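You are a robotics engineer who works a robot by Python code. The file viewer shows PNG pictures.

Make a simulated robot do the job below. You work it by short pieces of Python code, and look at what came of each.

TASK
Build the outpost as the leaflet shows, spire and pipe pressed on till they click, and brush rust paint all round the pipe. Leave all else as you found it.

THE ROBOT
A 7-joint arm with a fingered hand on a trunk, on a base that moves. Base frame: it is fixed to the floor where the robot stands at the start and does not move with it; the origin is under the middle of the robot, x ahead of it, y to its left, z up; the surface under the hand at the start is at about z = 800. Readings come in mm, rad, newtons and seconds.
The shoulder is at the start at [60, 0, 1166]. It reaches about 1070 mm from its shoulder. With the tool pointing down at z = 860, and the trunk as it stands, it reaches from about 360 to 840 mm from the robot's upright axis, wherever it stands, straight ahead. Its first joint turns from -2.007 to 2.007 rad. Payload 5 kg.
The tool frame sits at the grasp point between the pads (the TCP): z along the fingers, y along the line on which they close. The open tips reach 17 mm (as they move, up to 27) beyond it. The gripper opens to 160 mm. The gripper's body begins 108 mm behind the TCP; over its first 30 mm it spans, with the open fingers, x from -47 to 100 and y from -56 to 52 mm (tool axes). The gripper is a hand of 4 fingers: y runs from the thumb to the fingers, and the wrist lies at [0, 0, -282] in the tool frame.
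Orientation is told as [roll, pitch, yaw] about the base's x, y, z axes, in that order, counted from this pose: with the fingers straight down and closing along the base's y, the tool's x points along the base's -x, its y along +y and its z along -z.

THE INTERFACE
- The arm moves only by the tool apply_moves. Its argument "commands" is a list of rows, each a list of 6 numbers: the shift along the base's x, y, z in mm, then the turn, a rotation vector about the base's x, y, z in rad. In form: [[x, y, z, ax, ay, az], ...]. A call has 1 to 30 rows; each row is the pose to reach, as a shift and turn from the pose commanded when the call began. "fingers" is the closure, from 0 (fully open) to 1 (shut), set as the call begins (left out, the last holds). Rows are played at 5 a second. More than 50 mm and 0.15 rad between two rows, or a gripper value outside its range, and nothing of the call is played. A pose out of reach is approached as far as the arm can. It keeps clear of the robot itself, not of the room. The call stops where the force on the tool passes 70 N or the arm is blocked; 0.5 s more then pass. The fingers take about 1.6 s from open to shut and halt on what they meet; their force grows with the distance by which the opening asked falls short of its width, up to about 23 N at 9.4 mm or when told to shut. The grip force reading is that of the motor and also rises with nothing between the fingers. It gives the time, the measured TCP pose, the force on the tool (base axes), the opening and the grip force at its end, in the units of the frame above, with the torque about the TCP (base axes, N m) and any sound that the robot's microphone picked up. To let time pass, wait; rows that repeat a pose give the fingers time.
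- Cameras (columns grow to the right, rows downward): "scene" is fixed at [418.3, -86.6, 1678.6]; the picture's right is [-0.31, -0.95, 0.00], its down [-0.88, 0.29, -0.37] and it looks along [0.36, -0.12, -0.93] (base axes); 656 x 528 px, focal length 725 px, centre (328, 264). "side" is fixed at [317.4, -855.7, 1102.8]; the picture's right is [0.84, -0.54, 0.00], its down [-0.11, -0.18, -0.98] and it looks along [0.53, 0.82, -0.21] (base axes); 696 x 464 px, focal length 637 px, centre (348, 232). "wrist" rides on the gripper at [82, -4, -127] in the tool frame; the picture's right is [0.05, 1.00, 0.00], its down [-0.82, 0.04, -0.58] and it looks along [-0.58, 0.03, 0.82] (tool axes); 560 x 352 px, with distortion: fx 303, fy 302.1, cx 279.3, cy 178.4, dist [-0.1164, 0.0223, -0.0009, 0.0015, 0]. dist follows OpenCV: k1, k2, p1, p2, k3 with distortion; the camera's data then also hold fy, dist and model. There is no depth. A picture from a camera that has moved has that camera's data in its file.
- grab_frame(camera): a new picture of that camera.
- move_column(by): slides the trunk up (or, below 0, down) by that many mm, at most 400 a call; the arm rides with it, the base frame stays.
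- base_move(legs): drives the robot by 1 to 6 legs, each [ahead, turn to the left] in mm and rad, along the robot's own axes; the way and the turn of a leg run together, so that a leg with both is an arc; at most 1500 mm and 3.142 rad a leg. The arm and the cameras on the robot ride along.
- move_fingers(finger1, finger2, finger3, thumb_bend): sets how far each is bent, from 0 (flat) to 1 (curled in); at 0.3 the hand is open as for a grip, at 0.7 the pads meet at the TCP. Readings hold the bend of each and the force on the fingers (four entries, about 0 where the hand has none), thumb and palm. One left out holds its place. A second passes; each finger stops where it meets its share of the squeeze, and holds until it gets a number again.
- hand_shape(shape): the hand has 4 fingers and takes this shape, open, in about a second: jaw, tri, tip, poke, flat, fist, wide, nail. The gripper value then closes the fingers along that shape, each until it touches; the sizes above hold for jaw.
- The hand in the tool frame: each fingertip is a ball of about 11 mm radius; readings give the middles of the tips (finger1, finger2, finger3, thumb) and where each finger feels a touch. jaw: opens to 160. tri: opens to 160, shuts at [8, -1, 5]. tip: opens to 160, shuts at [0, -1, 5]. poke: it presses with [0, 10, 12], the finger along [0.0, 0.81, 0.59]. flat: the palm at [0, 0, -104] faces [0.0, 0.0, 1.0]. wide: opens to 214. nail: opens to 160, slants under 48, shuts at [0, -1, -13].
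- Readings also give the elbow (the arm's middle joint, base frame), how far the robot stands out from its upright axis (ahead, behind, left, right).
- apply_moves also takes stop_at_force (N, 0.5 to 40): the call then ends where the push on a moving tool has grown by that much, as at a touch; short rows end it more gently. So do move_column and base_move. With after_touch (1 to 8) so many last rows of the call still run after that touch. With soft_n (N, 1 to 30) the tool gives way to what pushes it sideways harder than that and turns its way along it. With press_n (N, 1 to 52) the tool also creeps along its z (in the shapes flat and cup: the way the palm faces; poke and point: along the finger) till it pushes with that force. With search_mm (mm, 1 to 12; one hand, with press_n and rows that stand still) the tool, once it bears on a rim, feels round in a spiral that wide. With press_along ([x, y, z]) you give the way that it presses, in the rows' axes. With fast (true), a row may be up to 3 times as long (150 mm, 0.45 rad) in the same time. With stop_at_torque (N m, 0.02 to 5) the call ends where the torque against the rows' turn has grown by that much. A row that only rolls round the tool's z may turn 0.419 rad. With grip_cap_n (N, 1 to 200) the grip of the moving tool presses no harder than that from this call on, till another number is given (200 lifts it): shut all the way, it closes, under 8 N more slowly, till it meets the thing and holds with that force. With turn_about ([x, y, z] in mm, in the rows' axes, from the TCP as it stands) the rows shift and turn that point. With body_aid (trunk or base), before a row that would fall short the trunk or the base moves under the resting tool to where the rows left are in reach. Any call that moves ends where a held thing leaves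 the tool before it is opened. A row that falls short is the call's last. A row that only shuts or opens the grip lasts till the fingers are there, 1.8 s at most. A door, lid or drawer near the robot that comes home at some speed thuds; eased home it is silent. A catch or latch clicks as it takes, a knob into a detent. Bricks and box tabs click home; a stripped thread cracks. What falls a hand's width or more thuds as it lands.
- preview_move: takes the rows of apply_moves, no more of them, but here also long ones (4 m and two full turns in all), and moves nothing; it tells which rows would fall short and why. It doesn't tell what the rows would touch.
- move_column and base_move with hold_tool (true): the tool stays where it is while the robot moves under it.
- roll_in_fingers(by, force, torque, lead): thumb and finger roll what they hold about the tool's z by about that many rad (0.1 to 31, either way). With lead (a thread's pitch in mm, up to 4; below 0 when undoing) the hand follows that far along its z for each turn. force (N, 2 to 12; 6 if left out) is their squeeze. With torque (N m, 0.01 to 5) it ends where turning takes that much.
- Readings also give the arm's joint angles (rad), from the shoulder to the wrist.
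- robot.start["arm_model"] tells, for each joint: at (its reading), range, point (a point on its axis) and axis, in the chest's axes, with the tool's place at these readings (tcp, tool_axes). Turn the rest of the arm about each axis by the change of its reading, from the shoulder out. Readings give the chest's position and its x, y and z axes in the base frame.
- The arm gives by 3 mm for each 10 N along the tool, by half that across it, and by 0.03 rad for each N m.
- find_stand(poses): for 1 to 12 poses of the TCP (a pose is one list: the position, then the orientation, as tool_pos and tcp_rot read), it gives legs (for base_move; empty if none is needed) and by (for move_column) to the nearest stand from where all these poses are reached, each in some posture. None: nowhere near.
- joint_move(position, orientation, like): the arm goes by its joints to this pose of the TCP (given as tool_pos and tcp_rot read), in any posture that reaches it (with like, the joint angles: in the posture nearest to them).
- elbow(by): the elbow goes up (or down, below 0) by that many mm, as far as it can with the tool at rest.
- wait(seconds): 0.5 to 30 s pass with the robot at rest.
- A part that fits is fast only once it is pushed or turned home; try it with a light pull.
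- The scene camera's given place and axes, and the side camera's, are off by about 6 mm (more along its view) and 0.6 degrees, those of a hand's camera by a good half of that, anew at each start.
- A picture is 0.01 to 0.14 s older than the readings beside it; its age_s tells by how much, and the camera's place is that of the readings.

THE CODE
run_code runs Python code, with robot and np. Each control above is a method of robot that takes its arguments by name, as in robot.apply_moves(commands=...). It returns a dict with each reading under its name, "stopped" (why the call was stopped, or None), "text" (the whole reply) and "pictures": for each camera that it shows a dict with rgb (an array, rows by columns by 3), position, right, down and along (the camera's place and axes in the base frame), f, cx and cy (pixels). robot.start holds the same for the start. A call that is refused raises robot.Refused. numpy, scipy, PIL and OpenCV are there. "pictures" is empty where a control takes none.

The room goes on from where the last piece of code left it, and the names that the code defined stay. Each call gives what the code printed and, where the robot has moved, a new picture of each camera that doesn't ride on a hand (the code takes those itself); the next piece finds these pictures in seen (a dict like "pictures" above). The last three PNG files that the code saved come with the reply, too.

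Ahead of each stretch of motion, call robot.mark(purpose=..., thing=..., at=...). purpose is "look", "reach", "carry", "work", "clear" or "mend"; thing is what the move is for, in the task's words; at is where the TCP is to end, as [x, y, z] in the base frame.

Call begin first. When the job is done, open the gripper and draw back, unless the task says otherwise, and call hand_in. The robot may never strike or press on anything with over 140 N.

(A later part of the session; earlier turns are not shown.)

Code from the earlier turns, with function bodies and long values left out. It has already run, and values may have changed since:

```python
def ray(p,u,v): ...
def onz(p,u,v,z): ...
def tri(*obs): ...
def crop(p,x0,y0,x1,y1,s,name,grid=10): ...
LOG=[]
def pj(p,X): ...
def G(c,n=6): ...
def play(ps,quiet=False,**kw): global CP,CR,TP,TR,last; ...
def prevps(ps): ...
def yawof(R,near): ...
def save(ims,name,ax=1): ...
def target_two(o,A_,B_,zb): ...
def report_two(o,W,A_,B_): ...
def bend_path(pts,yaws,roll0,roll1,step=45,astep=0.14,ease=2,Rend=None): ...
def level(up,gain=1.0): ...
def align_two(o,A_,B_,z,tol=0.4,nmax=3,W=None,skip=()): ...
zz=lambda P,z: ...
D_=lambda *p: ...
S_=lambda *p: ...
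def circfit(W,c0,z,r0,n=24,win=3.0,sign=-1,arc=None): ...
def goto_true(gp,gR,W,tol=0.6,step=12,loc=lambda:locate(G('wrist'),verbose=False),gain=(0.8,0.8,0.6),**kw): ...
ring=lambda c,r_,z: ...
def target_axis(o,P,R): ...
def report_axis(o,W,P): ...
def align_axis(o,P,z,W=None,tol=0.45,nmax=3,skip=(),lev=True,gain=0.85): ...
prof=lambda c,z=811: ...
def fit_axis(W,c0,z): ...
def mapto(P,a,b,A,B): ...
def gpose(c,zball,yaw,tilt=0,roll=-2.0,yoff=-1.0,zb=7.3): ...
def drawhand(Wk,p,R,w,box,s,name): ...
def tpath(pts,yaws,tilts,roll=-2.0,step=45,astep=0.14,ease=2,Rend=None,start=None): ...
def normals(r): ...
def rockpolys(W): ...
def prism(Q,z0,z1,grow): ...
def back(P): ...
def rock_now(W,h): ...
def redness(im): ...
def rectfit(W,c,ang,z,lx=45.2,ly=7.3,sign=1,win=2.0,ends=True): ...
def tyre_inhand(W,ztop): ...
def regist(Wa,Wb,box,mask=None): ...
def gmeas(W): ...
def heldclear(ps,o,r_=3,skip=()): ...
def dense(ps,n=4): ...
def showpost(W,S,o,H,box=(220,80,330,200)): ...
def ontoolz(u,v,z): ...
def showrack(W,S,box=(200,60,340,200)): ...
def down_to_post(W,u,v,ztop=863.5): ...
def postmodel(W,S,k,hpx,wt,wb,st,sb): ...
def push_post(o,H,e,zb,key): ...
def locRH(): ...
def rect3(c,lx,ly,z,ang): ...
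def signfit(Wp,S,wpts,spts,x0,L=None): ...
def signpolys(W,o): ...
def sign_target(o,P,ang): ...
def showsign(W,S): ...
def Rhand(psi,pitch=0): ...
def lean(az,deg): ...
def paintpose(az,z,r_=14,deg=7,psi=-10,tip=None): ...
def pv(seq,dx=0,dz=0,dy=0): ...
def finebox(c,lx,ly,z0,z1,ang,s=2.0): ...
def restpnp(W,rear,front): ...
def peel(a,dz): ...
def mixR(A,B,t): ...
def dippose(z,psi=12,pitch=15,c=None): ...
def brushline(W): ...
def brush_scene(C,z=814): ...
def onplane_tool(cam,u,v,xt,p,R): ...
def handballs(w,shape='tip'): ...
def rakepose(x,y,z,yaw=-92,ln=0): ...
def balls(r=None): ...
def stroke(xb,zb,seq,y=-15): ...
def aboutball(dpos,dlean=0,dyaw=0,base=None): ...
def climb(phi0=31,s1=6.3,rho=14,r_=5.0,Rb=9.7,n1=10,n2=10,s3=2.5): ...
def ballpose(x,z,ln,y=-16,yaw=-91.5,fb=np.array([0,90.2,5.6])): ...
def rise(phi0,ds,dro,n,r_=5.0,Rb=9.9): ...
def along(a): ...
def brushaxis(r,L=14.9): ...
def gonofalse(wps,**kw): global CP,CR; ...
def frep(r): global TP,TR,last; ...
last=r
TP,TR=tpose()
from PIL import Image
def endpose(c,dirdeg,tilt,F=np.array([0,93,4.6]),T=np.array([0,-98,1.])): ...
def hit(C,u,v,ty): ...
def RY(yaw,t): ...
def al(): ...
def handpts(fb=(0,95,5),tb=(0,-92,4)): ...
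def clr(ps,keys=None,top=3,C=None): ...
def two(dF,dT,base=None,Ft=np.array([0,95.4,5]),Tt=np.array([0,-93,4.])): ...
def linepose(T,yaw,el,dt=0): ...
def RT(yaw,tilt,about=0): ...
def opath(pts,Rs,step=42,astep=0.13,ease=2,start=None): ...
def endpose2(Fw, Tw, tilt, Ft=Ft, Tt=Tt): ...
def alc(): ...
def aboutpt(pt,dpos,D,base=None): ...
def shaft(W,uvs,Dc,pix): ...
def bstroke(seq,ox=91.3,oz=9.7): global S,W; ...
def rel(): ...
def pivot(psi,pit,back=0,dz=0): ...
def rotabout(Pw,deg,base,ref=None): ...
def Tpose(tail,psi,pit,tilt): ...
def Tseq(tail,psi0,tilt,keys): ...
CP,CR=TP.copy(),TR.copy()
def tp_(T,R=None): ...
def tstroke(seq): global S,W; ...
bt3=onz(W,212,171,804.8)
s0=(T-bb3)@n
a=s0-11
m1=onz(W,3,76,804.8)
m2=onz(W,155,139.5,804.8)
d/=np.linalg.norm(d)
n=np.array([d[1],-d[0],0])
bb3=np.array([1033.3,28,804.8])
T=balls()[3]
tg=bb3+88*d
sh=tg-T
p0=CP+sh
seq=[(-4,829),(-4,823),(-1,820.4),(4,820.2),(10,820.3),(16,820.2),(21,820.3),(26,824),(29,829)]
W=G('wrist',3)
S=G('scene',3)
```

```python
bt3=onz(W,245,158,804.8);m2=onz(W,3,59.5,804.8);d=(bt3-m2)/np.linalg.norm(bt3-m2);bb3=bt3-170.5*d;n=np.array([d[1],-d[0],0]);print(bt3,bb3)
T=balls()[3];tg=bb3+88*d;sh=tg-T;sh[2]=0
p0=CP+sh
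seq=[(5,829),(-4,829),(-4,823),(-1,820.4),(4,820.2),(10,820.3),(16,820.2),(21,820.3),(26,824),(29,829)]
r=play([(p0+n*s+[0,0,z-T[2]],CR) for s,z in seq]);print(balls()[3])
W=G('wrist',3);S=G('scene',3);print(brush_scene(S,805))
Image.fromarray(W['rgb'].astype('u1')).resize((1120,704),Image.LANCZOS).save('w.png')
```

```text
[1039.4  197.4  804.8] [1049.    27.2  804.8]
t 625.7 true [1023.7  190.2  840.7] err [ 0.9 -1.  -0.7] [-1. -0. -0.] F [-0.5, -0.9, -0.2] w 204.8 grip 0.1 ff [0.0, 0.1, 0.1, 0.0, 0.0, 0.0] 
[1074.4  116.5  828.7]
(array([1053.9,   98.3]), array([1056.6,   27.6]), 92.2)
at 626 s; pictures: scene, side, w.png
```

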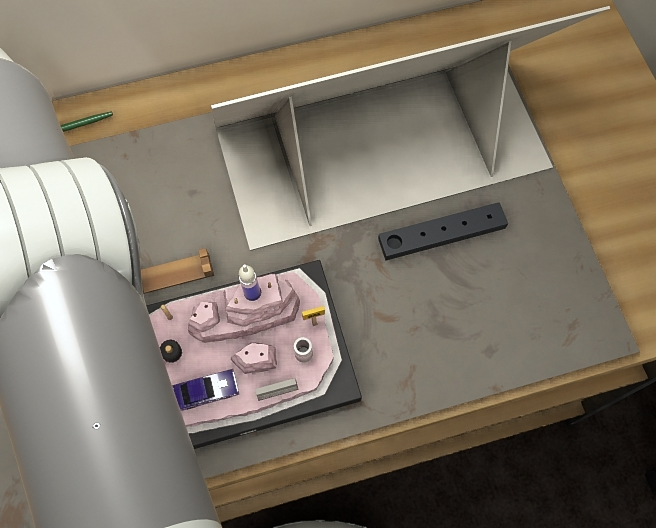

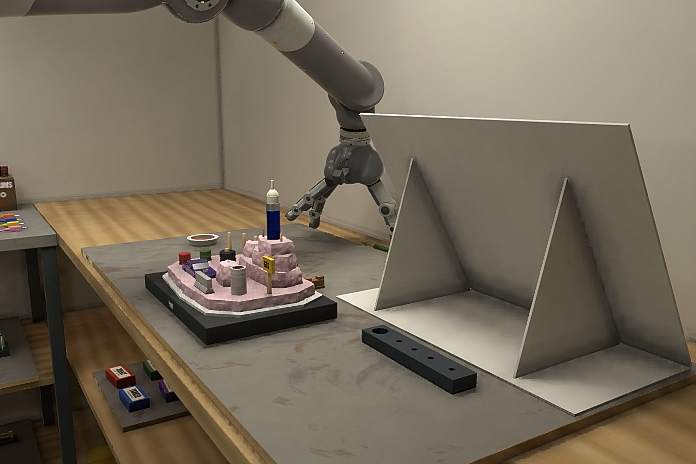

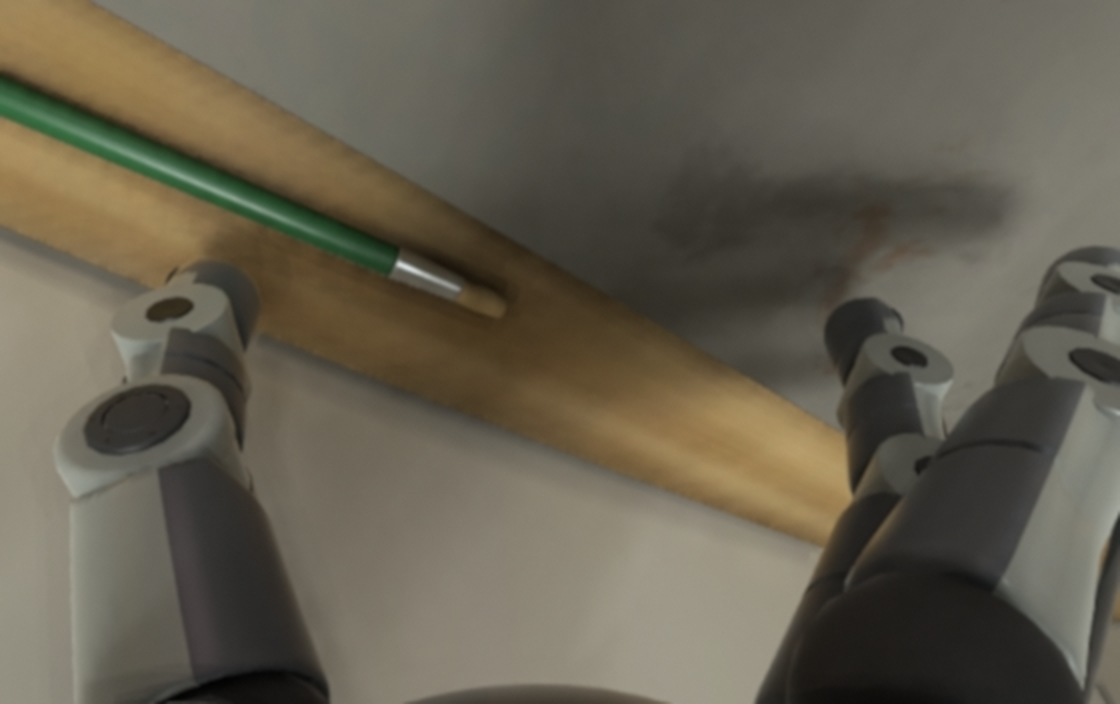

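```python
bt3=onz(W,253,153.7,804.8);m2=onz(W,3,48,804.8);d=(bt3-m2)/np.linalg.norm(bt3-m2);bb3=bt3-170.5*d;n=np.array([d[1],-d[0],0]);print(bt3,bb3)
Ft=np.array([0,88.7,6.4]);Tt=np.array([0,-89.8,4.6])
Tw=bb3+6*d;Tw[2]=828;Fw=Tw+178.5*d;Fw[2]=826
pE,RE=endpose2(Fw,Tw,14,Ft,Tt);print(pE)
robot.mark(purpose='mend',thing='brush',at=[float(v) for v in pE-[0,0,12]])
ps=opath([(CP+pE)/2+[-4,0,6],pE+[0,2,3],pE],[mixR(CR,RE,0.5),mixR(CR,RE,0.97),RE],step=30,astep=0.13,ease=1);print(len(ps));clr(ps)
if prevps(ps):
    r=play(ps);F,T=rel()
    W=G('wrist',3)
    a=crop(W,70,100,170,155,8,'a.png');b=crop(W,370,120,470,175,8,'b.png');save([a,b],'a.png',0)
```

```text
[1049.4  198.   804.8] [1058.2   27.7  804.8]
[1051.9  123.3  832.3]
6
clear [('wall', 10.3), ('stand', 143.8), ('dish', 146.4)]
every row is in reach
t 627.4 true [1051.9  121.5  832.7] err [-0.  -1.8  0.4] [ 1.  1. -2.] F [0.5, -0.1, 0.1] w 204.8 grip 0.1 ff [0.0, 0.0, 0.0, 0.0, 0.0, 0.1] 
thumb s 3.7 side -0.4 z 827.7 | finger beyond 12.1 side -0.6 z 826.3 [0.7, 88.6, 6.5] [0.2, -90.3, 5.1]
at 627 s; pictures: scene, side, b.png, a.png
```

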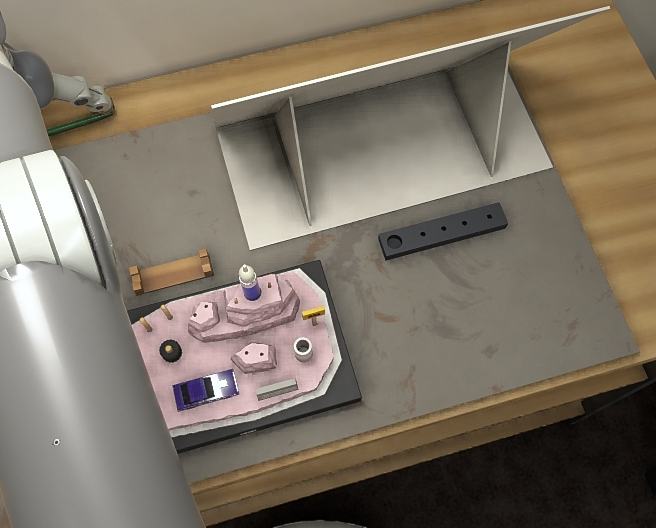

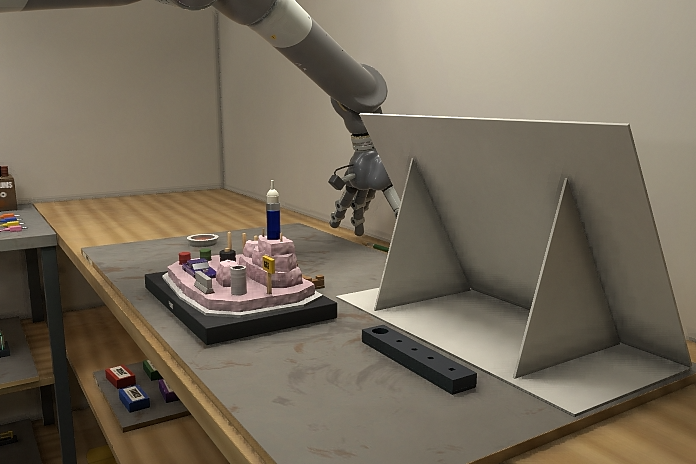

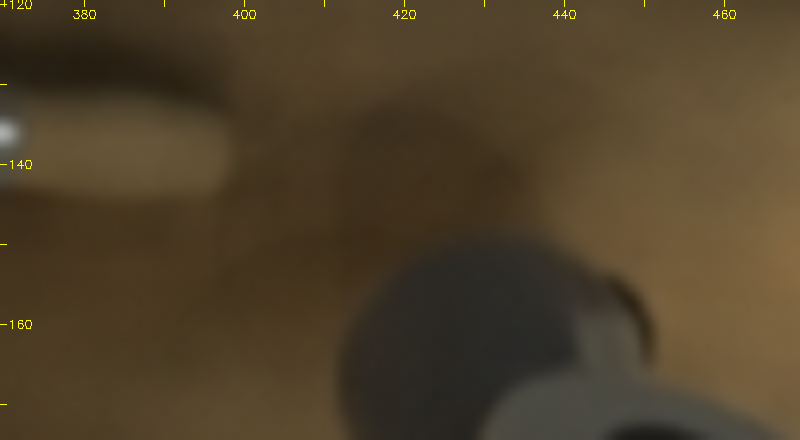

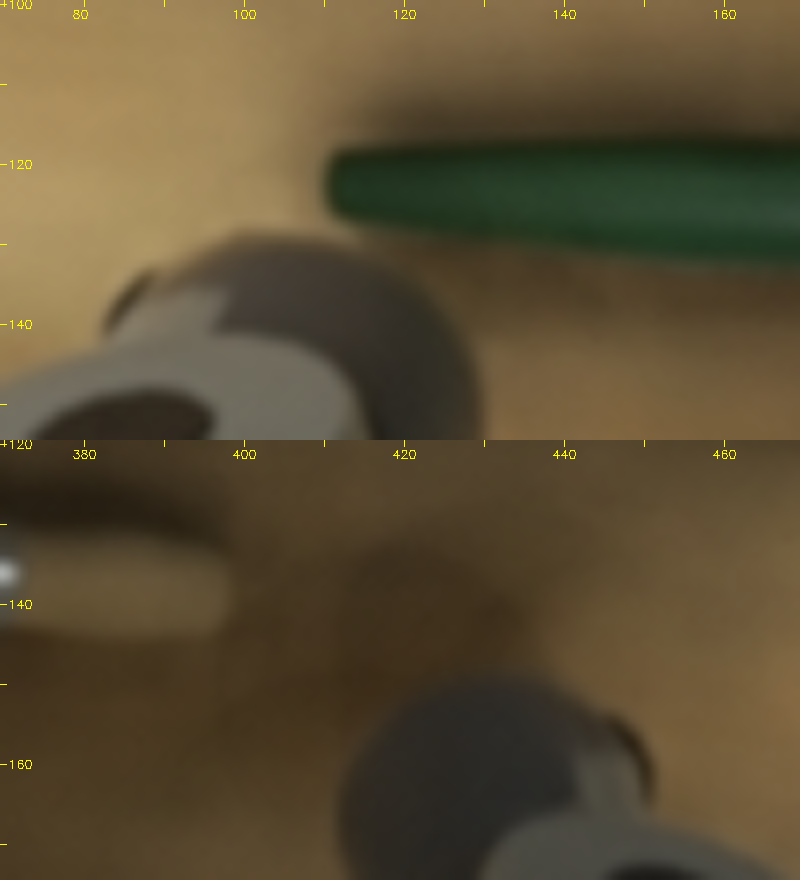

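```python
bb3=onz(W,110.2,122.5,804.8);bt3=onz(W,398.2,138.8,804.8);d=(bt3-bb3)/np.linalg.norm(bt3-bb3);n=np.array([d[1],-d[0],0]);print(bb3,bt3,np.linalg.norm(bt3-bb3));F,T=rel()
ds=8.0-(T-bb3)@d
dT=d*ds+n*(0.3-(T-bb3)@n);dF=d*ds+n*(-0.2-(F-bt3)@n);zT=814.7-T[2];zF=813.3-F[2]
b0=(CP.copy(),CR.copy())
r=play([two(dF*h+[0,0,zF*s],dT*h+[0,0,zT*s],b0,Ft,Tt) for h,s in ((0.8,0.2),(1,0.5),(1,0.75),(1,0.92),(1,1))]);F,T=rel();normals(r)
W=G('wrist',3);D=G('side',3)
a=crop(W,70,110,170,165,8,'a.png');b=crop(W,380,130,480,185,8,'b.png');save([a,b],'a.png',0)
b=crop(D,320,215,400,270,10,'b.png')
```

```text
[1056.7   26.5  804.8] [1049.4  196.7  804.8] 170.30775758175156
thumb s 4.8 side 1.1 z 827.7 | finger beyond 13.4 side -0.6 z 826.3 [0.7, 88.6, 6.5] [0.2, -90.3, 5.1]
t 628.7 true [1051.9  123.8  821.7] err [ 0.3 -2.7  2.3] [-11.  -2.  -5.] F [-0.8, 0.8, 4.4] w 205.1 grip 2.4 ff [0.1, 0.0, 0.1, 0.0, 4.3, 0.0] 
   >> touch: [-, -, -, [2.5, -89.0, 14.8]]
thumb s 6.8 side 0.6 z 818.5 | finger beyond 15.6 side 0.3 z 814.1 [0.7, 88.6, 6.5] [-0.2, -90.5, 4.4]
n [-0.   0.1 -1. ] len 10.8 az 96 el -83
at 629 s; pictures: scene, side, a.png, b.png
```

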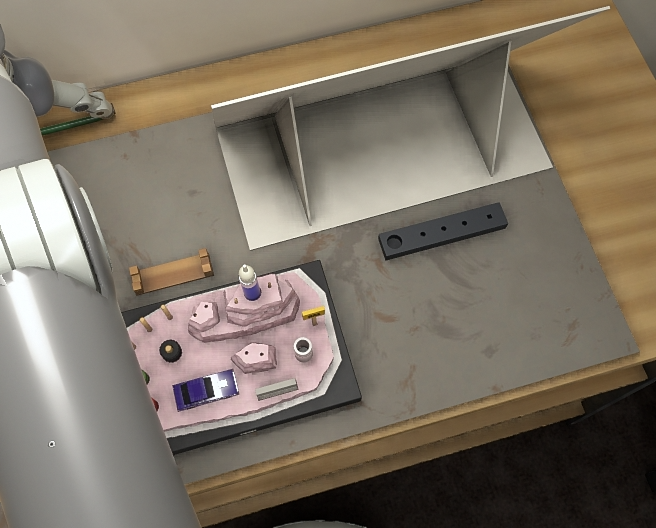

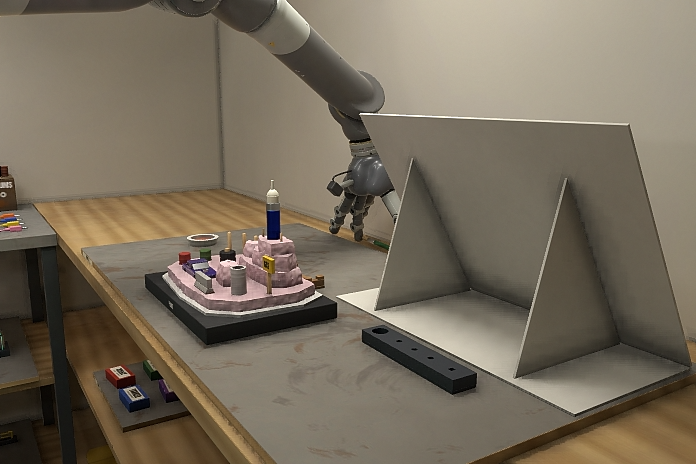

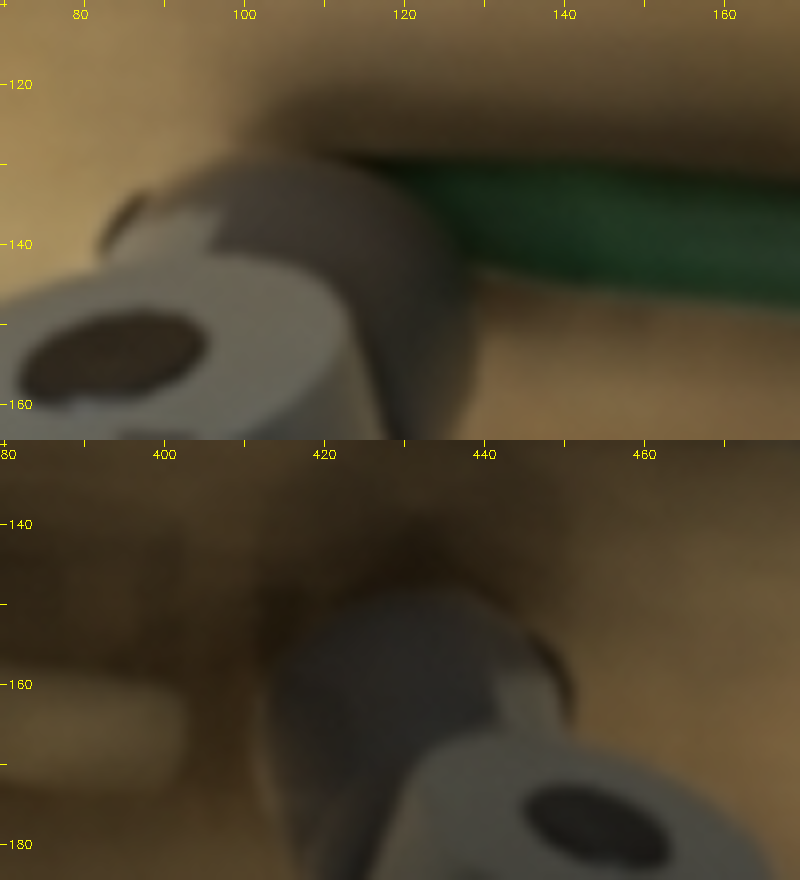

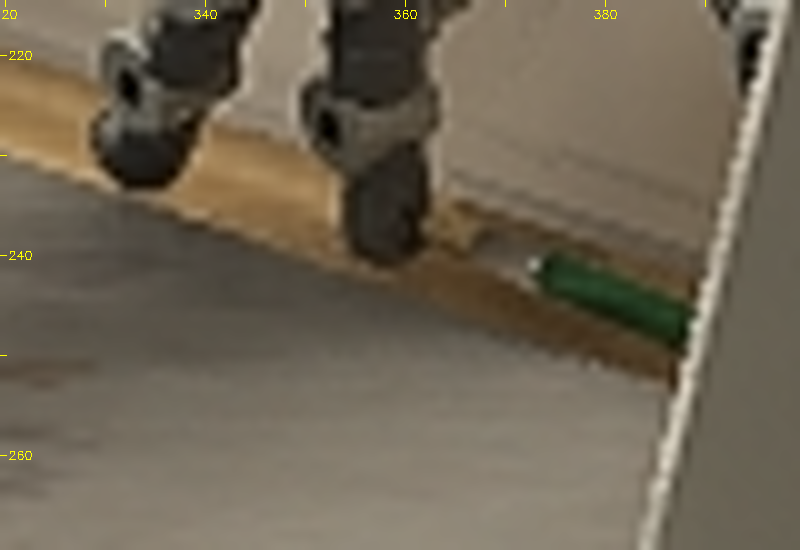

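```python
r=robot.move_fingers(finger2=0.378);r=robot.wait(seconds=1.5);frep(r);F,T=rel()
Pv=np.array([*(bb3+2.5*d)[:2],800.3]);Pt=TR.T@(Pv-TP);b0=(CP.copy(),CR.copy());d0=d.copy()
def pit_(psi): return max(np.degrees(np.arctan(17*np.sin(np.radians(psi+3.6))/39))-4.2,0)
keys=[(0,0.7),(0.5,2),(2,3.4),(4.5,4.6),(8,5.6),(12,6.7),(16,7.6)]+[(p,max(pit_(p),7.6+(p-16)*0.2)) for p in (21,26,31,36,41,46,51,55,57.5,58.5)]
keys=[(p,q,min(3,0.2+p*0.1)) for p,q in keys];print(np.round(keys,1).tolist())
ps=[pivot(*k) for k in keys];clr(ps);print(pv(ps),ps[-1][0],ps[-1][0]+ps[-1][1]@[0,0,-282])
```

```text
631.4 [0.0, 2.7, 0.0, 0.0, 3.6, 0.0] [0.3, 1.9, 4.7] [[29.5, 127.0, -16.6], [0.4, 76.6, 6.3], [-30.1, 125.4, -14.9]] ['bend: [0.0, 0.37, 0.0, 0.31]', 'touch: [-, [-0.5, 68.5, 7.8], -, [2.5, -90.4, 13.9]]']
[[1015.0, 251.1, 828.7], [1051.0, 202.0, 814.2], [1073.3, 252.1, 841.6]]
n [ 0.2 -1.  -0.1] len 8.3 az -79 el -8
n [-0.   0.1 -1. ] len 10.9 az 99 el -82
brush axis by touch [[1053.9, 187.5, 812.1]]
thumb s 7.0 side 1.9 z 819.0 | finger beyond 5.3 side 1.8 z 814.2 [0.4, 76.6, 6.3] [-0.3, -92.0, 3.5]
[[0.0, 0.7, 0.2], [0.5, 2.0, 0.2], [2.0, 3.4, 0.4], [4.5, 4.6, 0.6], [8.0, 5.6, 1.0], [12.0, 6.7, 1.4], [16.0, 7.6, 1.8], [21.0, 8.6, 2.3], [26.0, 9.6, 2.8], [31.0, 10.6, 3.0], [36.0, 11.6, 3.0], [41.0, 12.8, 3.0], [46.0, 14.2, 3.0], [51.0, 15.4, 3.0], [55.0, 16.2, 3.0], [57.5, 16.7, 3.0], [58.5, 16.9, 3.0]]
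clear [('wall', 11.0), ('stand', 50.9), ('rest', 87.0)]
every row is in reach [983.2  70.8 846.3] [1019.5  -27.4 1108.2]
at 631 s; pictures: scene, side
```

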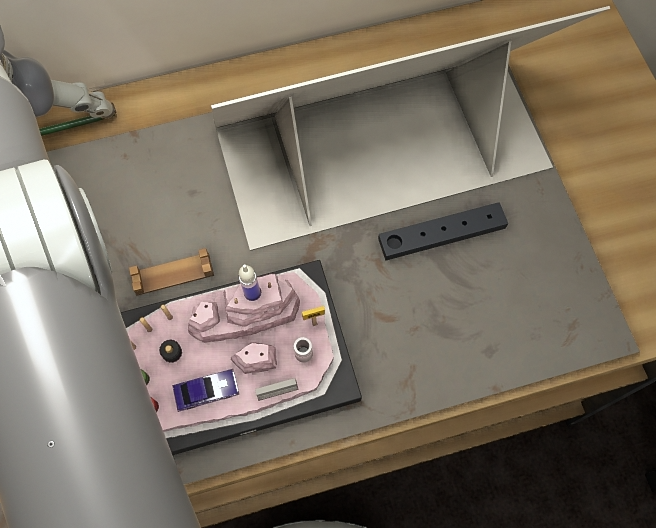

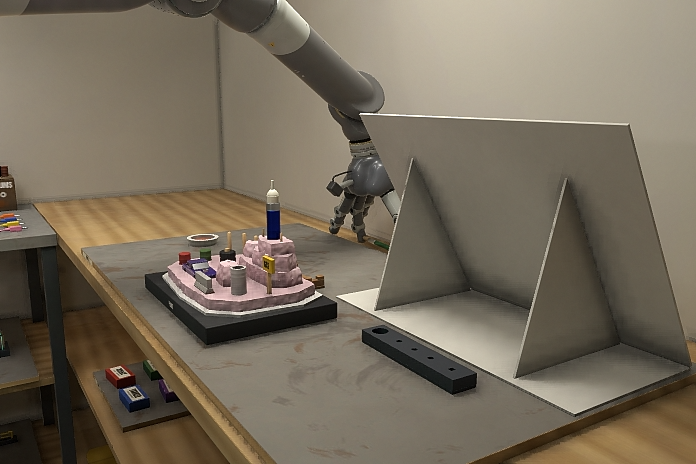

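```python
robot.mark(purpose='mend',thing='brush',at=[float(v) for v in ps[-1][0]])
r=play(ps);frep(r);print(balls()[[1,3]])
W=G('wrist',2);D=G('side',3)
Image.fromarray(W['rgb'].astype('u1')).resize((1120,704),Image.LANCZOS).save('w.png')
b=crop(D,300,190,410,280,8,'b.png')
```

```text
t 633.2 true [1032.2  116.8  832.8] err [ 1.4 -1.8  1.8] [ -51.  -18. -153.] F [0.3, 0.3, 1.0] w 205.5 grip 0.2 ff [0.1, 0.1, 0.0, 0.1, 1.0, 0.0] STOP stopped in row 8: the held thing left the tool; the commanded pose is 
   >> touch: [-, -, -, [3.6, -89.5, 14.9]]
633.2 [0.1, 0.1, 0.0, 0.1, 1.0, 0.0] [0.3, 0.3, 1.0] [[29.5, 127.0, -16.6], [0.4, 76.6, 6.3], [-30.1, 125.4, -14.9]] ['bend: [0.0, 0.37, 0.0, 0.32]', 'touch: [-, -, -, [3.6, -89.5, 14.9]]']
[[968.3, 229.7, 853.7], [1013.5, 191.4, 833.9], [1025.3, 242.0, 866.4]]
n [-0.1  0.2 -1. ] len 12.2 az 129 el -77
brush axis by touch []
[[1013.5  191.4  833.9]
 [1056.7   30.   820.8]]
at 633 s; pictures: scene, side, w.png, b.png
```

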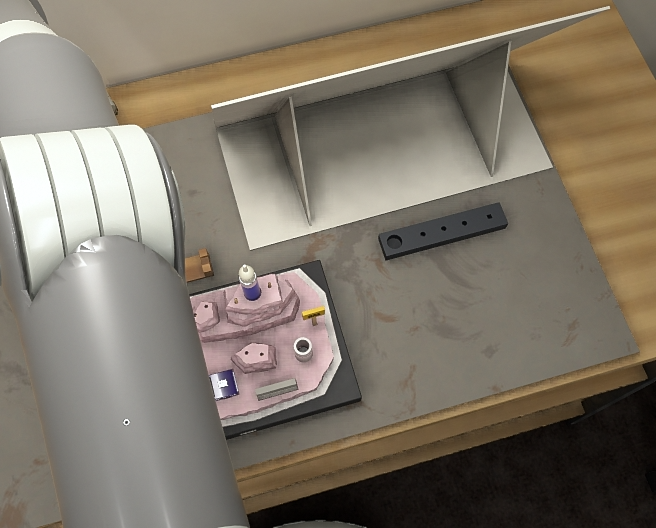

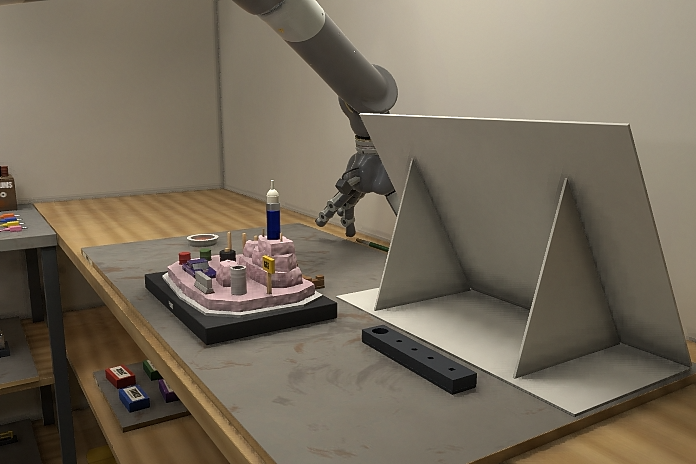

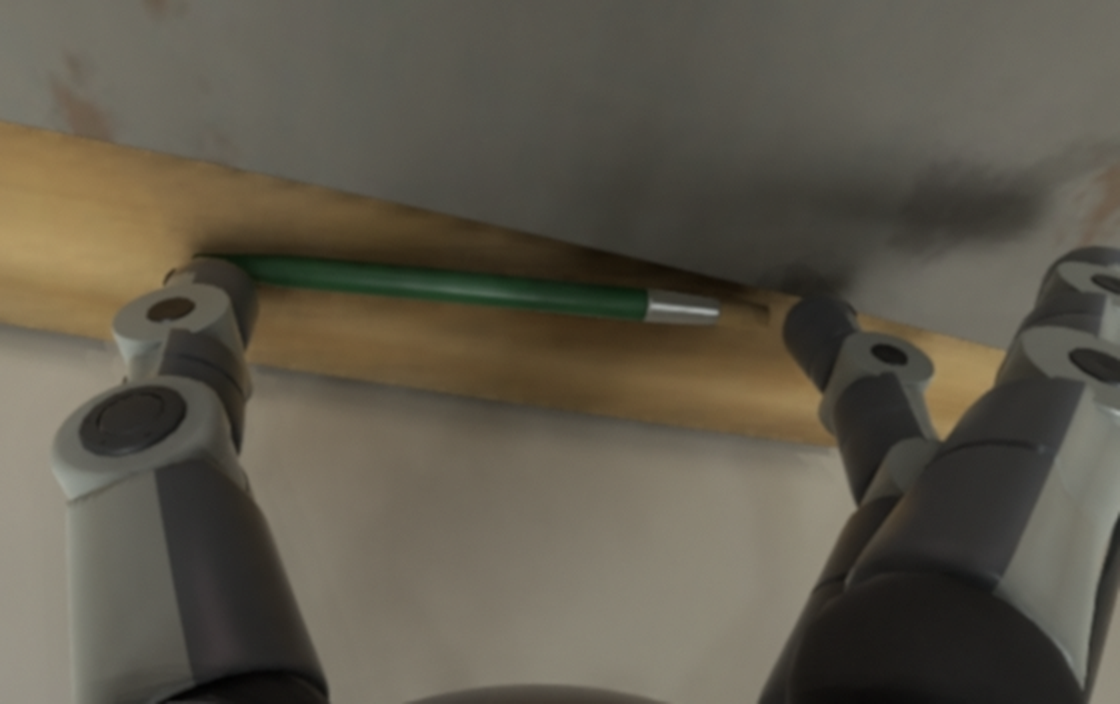

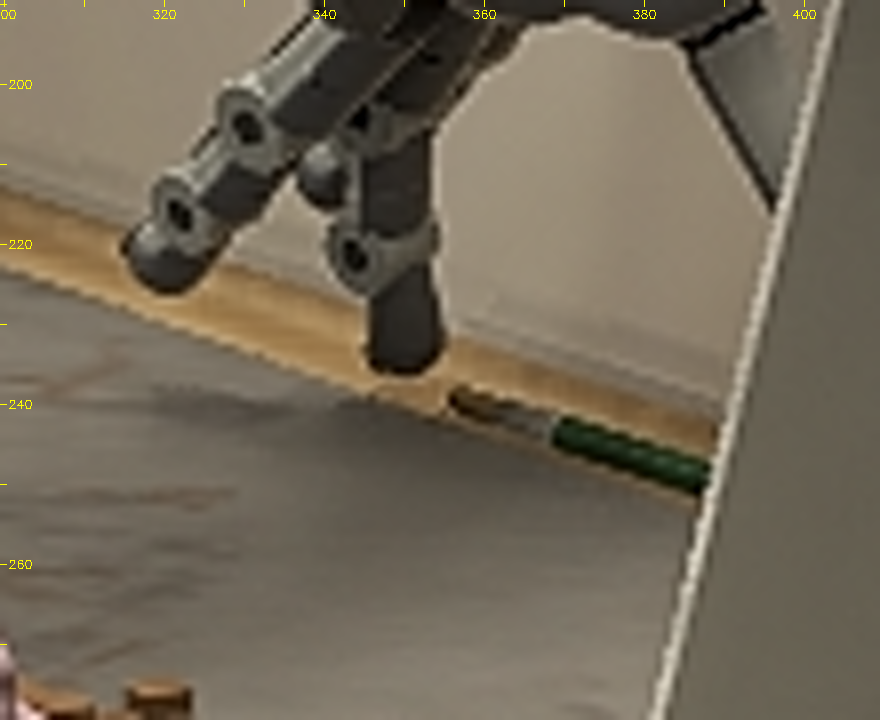

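```python
import inspect
S=G('scene',3);W=G('wrist',3);Dc=G('side',3)
Image.fromarray(S['rgb'].astype('u1')).resize((1312,1056),Image.LANCZOS).save('s.png')
Image.fromarray(W['rgb'].astype('u1')).resize((1120,704),Image.LANCZOS).save('w.png')
Image.fromarray(Dc['rgb'].astype('u1')).resize((1392,928),Image.LANCZOS).save('d.png')
print(last['text'])
```

```text
clock: 633.2
tool_pos: [1034.6, 118.3, 831.6]
tcp_rot: [0.093, -0.246, 0.237]
force: [0.3, 0.3, 1.0]
torque: [-0.12, -0.03, 0.03]
width: 205.5
grip_force: 0.2
shape: fingers
bend: [0.0, 0.37, 0.0, 0.32]
finger forces: [0.1, 0.1, 0.0, 0.1, 1.0, 0.0]
fingertips: [[29.5, 127.0, -16.6], [0.4, 76.6, 6.3], [-30.1, 125.4, -14.9], [-0.4, -90.9, 3.5]]
touch: [-, -, -, [3.6, -89.5, 14.9]]
joint angles: [0.063, 1.267, 0.365, 0.939, -0.525, 0.873, -1.838]
elbow: [636.7, -9.0, 1288.6]
joints allow a turn about the tool's z of: [5.585, -1.222]
trunk travel left (down, up): [-816.0, 174.0]
robot x, y, heading: [195.5, 1.8, 0.004]
stands out: [883.0, 302.0, 345.0, 345.0]
chest position: [193.9, 0.5, 1207.1]
chest axes: [[1.0, 0.0015, 0.0], [-0.0015, 1.0, -0.0005], [0.0, 0.0005, 1.0]]
stopped in row 8: the held thing left the tool; the commanded pose is now the measured one
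at 633 s; pictures: s.png, w.png, d.png
```

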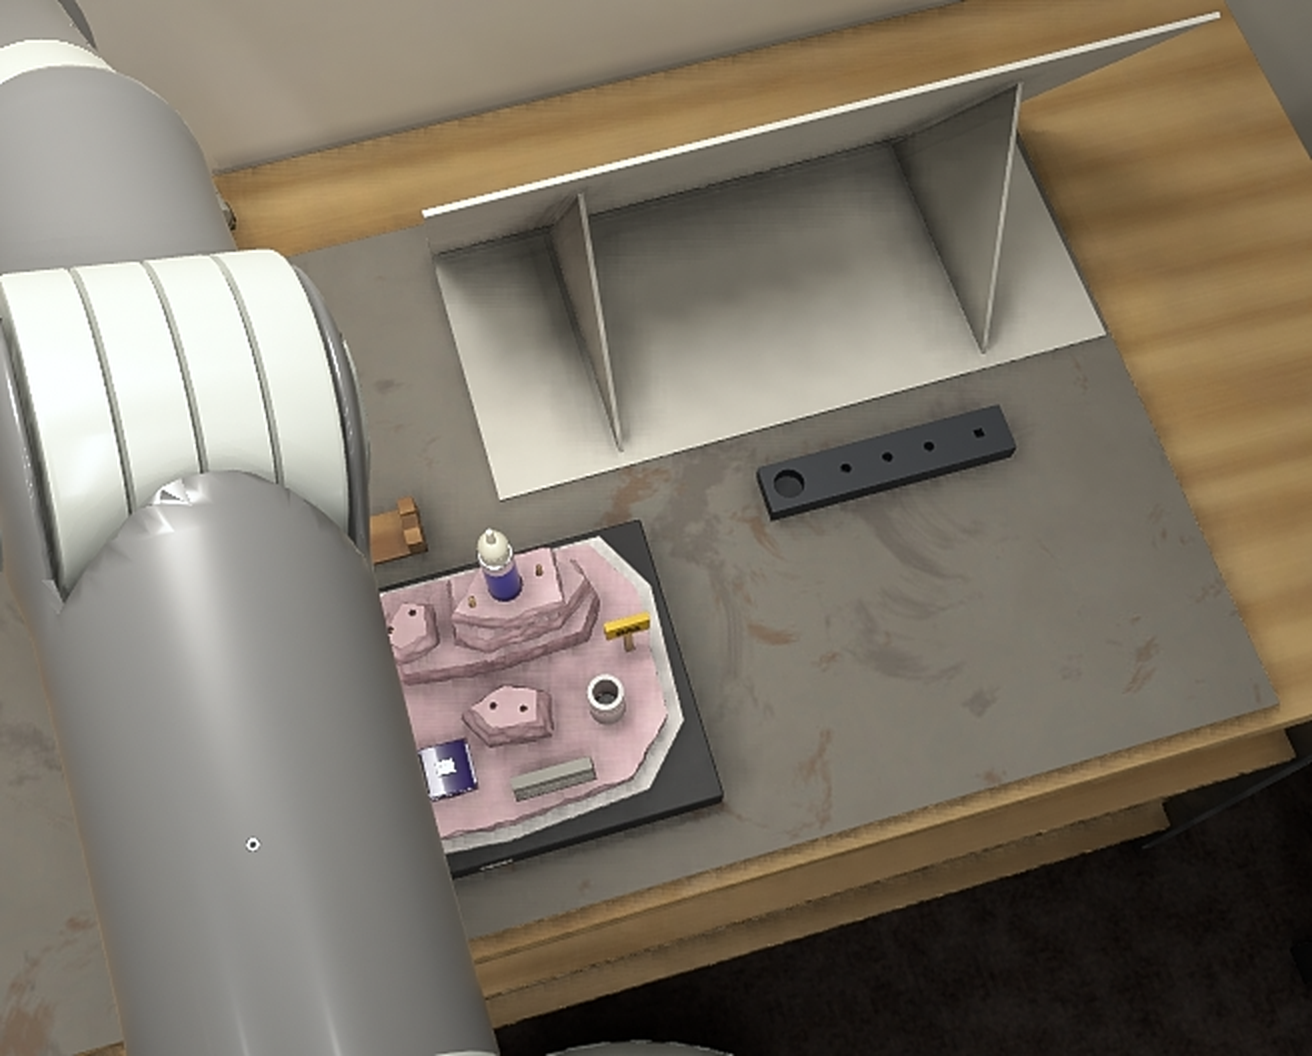

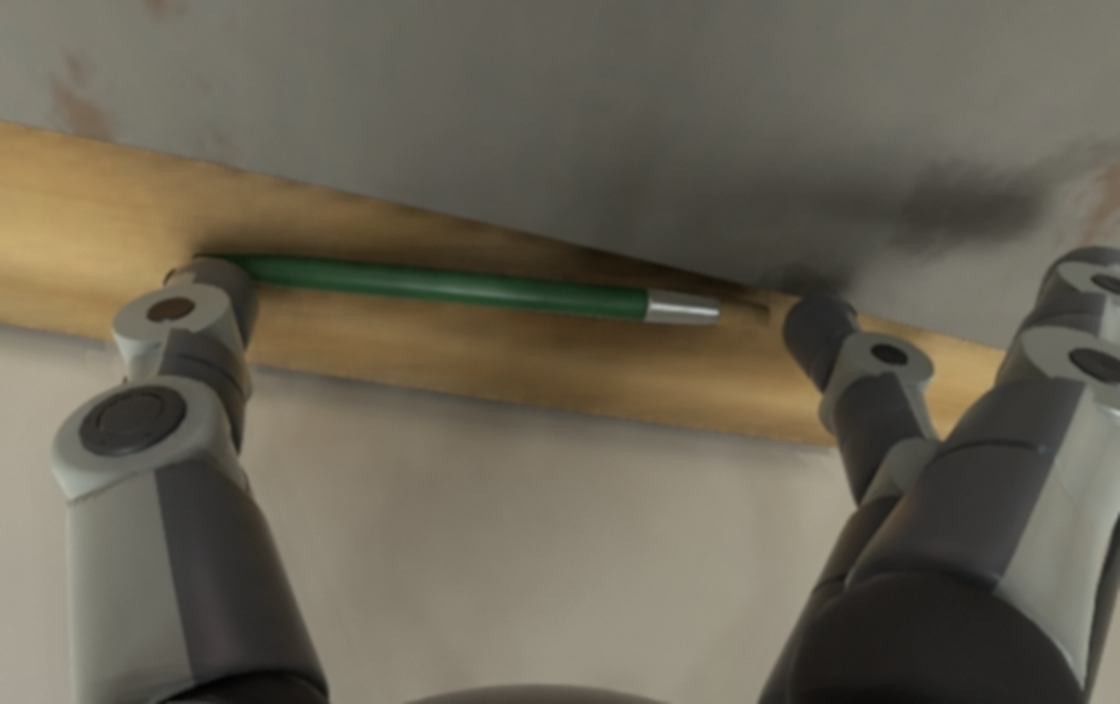

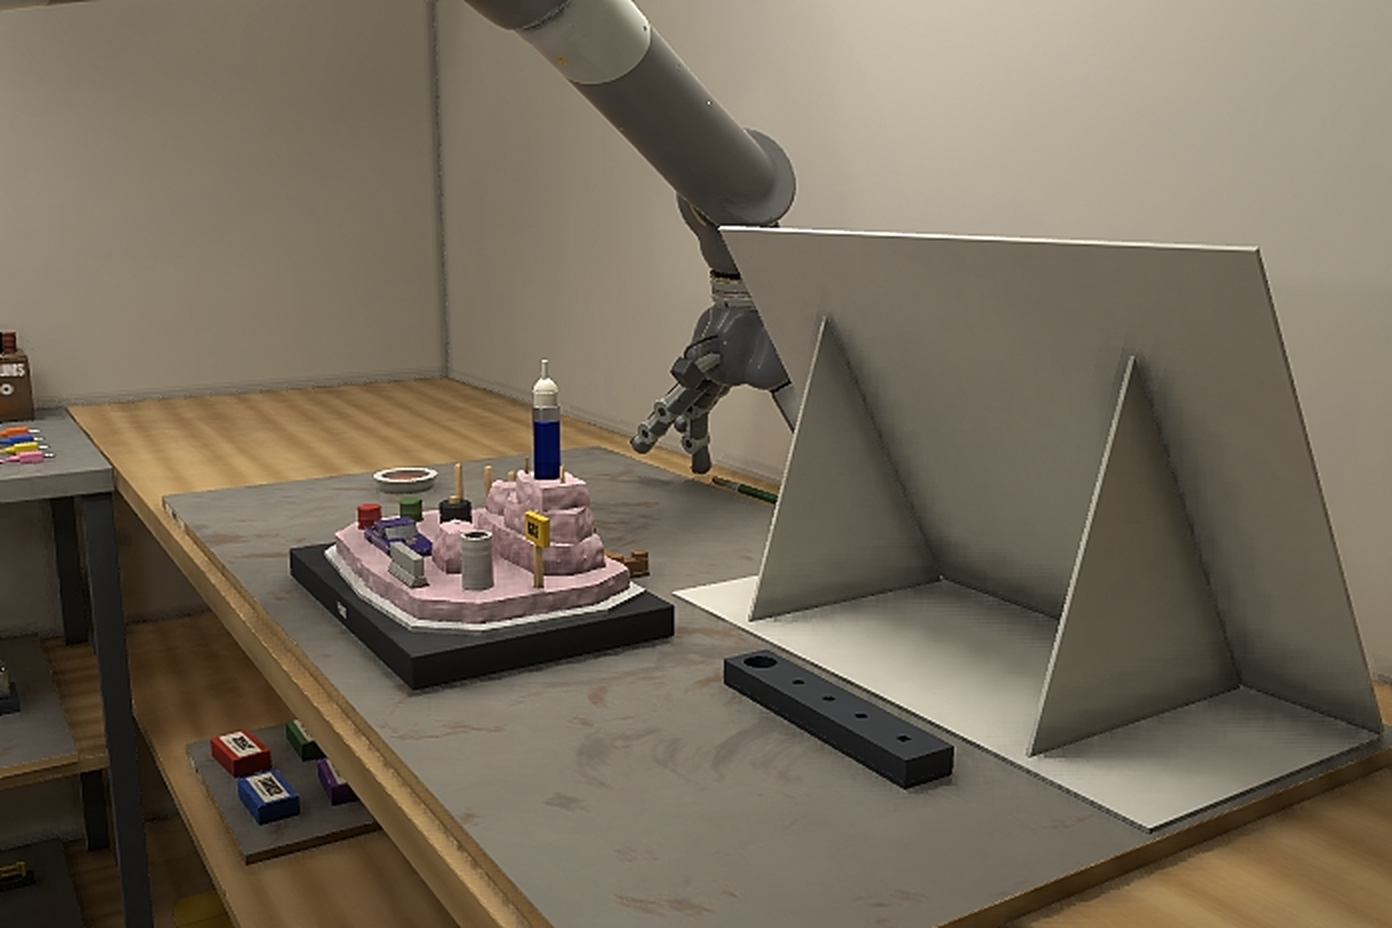

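```python
CP,CR=TP.copy(),TR.copy()
print(balls().round(1));normals(last)
W=G('wrist',8);Dc=G('side',8)
a=crop(W,300,115,440,185,8,'a.png');b=crop(W,70,100,210,170,8,'b.png');save([a,b],'w.png',0)
crop(Dc,330,215,400,260,14,'d.png')
print(W['position'],W['along'])
print(d,n,bb3,bt3,Pt,d0)
for l in LOG[-8:]: print(l[0].round(1),l[2].round(1),round(yawof(l[3]),1),l[5])
```

```text
[[ 968.3  229.7  853.7]
 [1013.5  191.4  833.9]
 [1025.3  242.   866.4]
 [1056.7   30.   820.8]]
n [-0.1  0.2 -1. ] len 12.2 az 129 el -77
[924.7  77.7 937.9] [ 0.7  0.3 -0.6]
[-0.  1.  0.] [1. 0. 0.] [1056.7   26.5  804.8] [1049.4  196.7  804.8] [  6.2 -96.3  21.3] [-0.  1.  0.]
Traceback (most recent call last):
  File "code351", line 9, in <module>
    for l in LOG[-8:]: print(l[0].round(1),l[2].round(1),round(yawof(l[3]),1),l[5])
                                                               ~~~~~^^^^^^
TypeError: yawof() missing 1 required positional argument: 'near'
at 633 s; pictures: b.png, w.png, d.png
```

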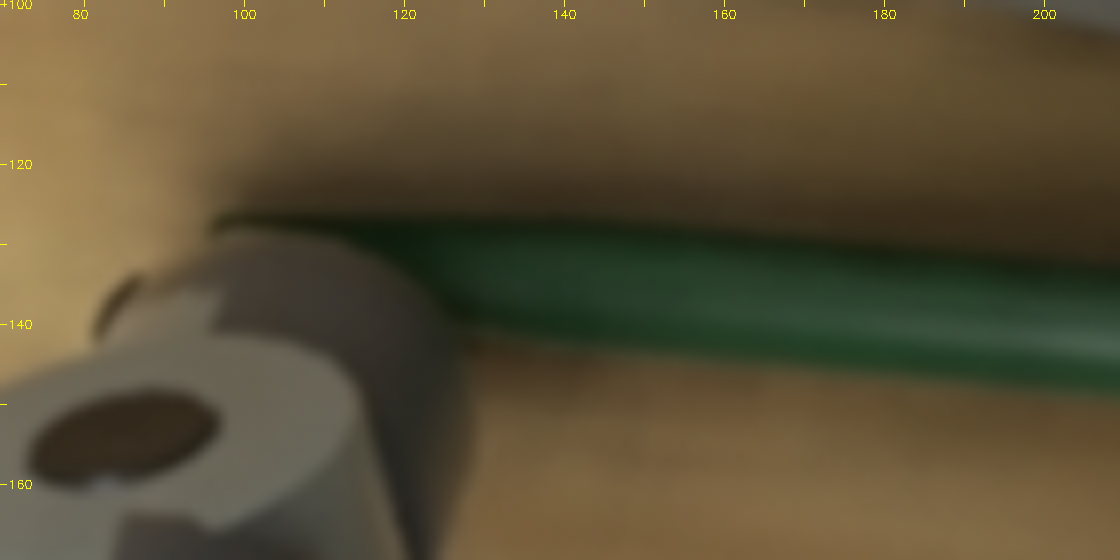

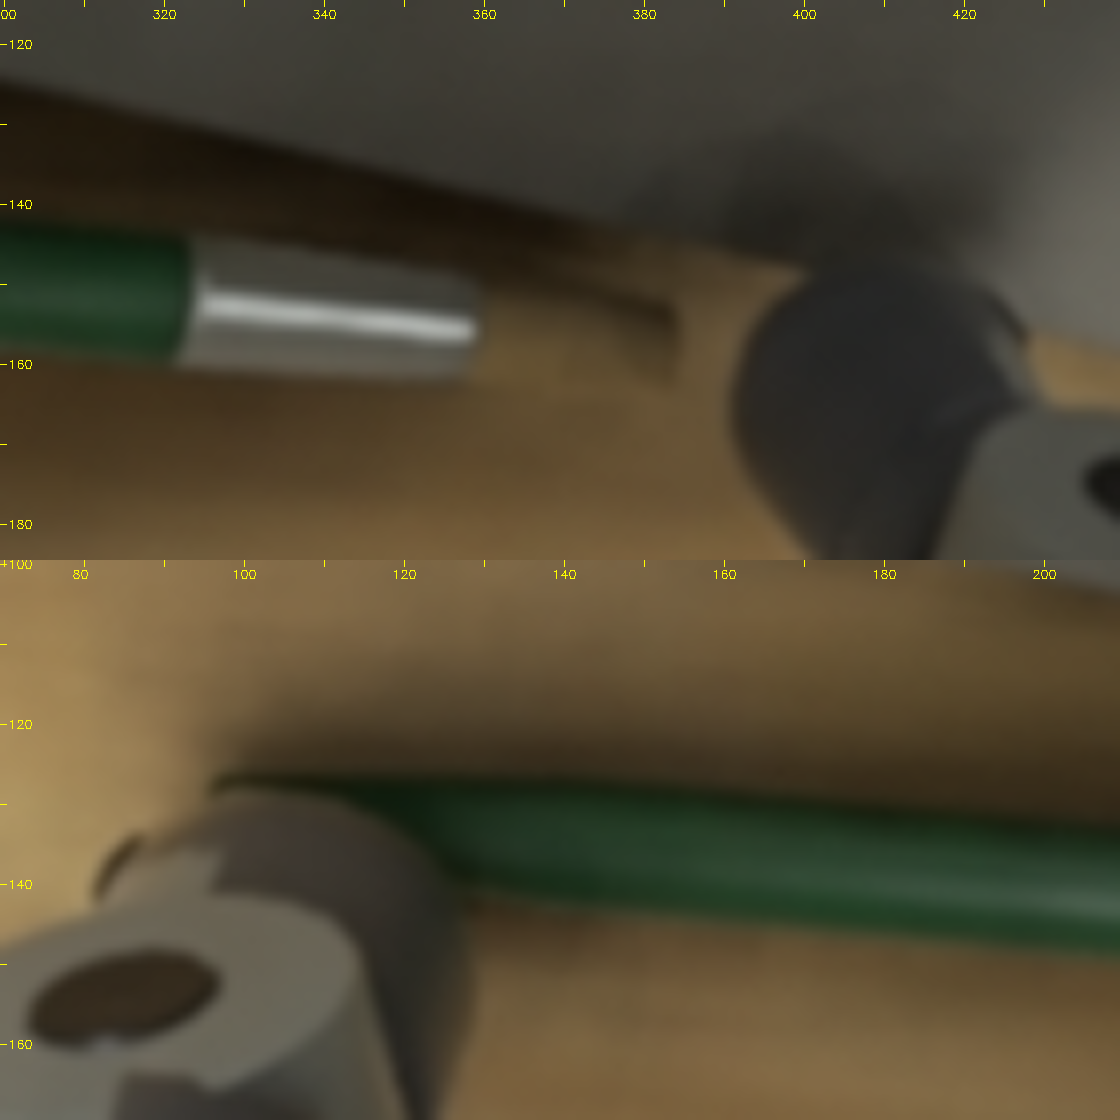

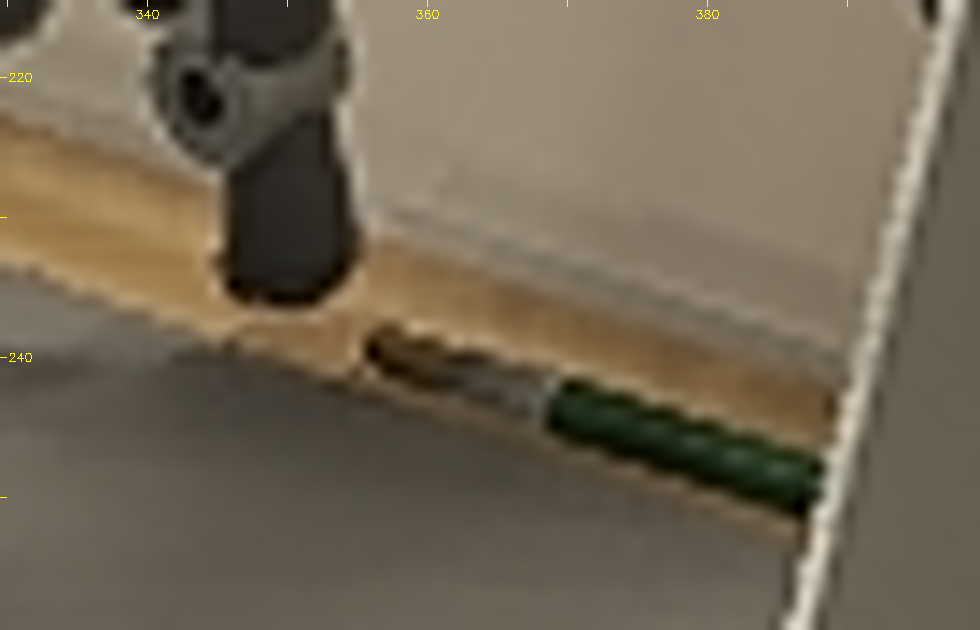

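```python
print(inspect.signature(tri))
def tri2(a,b):
    o1,d1=a;o2,d2=b;A=np.stack([d1,-d2],1);t=np.linalg.lstsq(A,o2-o1,rcond=None)[0];return (o1+d1*t[0]).round(1),(o2+d2*t[1]).round(1)
print('tip',tri2(ray(W,383.5,158),ray(Dc,356.2,239.3)))
print('ferrule',tri2(ray(W,322.7,152),ray(Dc,368.7,243.2)))
print('finger',tri2(ray(W,409,165),ray(Dc,350,231.8)),balls()[1], pj(W,balls()[1]),pj(Dc,balls()[1]))
print(shaft(W,[(140,134),(322.7,152)],Dc,[(356.2,239.3),(368.7,243.2),(386,248.8)]))
for uv in [(300,124.5),(340,133.5),(380,143),(398,147.5),(200,103),(100,82)]: print(uv,onz(W,*uv,812).round(1))
for uv in [(330,233.5),(350,240.3),(370,246.8),(385,252.3)]: print('side',uv,onz(Dc,*uv,812).round(1))
print('tail',[onz(W,97,129,z).round(1) for z in (802.5,805)],'s26',[onz(W,140,134.3,z).round(1) for z in (805,807)])
for l in LOG[-8:]: print(l[0].round(1),l[2].round(1),(l[2]+l[3]@[0,-91,3.5]).round(1),(l[2]+l[3]@[0,77,6]).round(1),l[5])
```

```text
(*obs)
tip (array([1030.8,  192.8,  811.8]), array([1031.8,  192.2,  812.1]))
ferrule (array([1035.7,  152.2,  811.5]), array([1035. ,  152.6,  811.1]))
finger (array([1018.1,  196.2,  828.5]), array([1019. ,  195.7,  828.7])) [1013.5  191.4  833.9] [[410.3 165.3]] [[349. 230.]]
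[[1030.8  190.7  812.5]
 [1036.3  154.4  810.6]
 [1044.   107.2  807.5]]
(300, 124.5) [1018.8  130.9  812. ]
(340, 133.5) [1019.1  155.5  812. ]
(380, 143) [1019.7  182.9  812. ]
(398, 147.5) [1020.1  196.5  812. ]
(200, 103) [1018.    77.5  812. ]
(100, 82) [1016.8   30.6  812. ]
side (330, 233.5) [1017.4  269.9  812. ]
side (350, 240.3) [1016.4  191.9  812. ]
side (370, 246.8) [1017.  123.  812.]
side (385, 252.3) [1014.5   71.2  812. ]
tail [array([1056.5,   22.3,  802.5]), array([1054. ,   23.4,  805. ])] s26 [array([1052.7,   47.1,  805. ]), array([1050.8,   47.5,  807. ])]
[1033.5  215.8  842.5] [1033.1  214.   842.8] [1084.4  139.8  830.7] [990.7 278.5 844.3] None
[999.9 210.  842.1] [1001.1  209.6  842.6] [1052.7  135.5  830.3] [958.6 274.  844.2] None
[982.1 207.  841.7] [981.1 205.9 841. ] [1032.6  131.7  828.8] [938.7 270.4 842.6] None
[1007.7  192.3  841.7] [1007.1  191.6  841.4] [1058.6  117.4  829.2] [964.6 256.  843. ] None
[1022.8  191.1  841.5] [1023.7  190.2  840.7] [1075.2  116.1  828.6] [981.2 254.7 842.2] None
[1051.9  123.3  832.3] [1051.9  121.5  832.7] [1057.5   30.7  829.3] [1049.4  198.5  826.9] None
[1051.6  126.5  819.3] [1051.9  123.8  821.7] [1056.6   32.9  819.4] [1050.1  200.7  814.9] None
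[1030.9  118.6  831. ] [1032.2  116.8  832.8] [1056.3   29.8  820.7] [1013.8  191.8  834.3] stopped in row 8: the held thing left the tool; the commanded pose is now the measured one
at 633 s; pictures: none, as the robot has not moved
```

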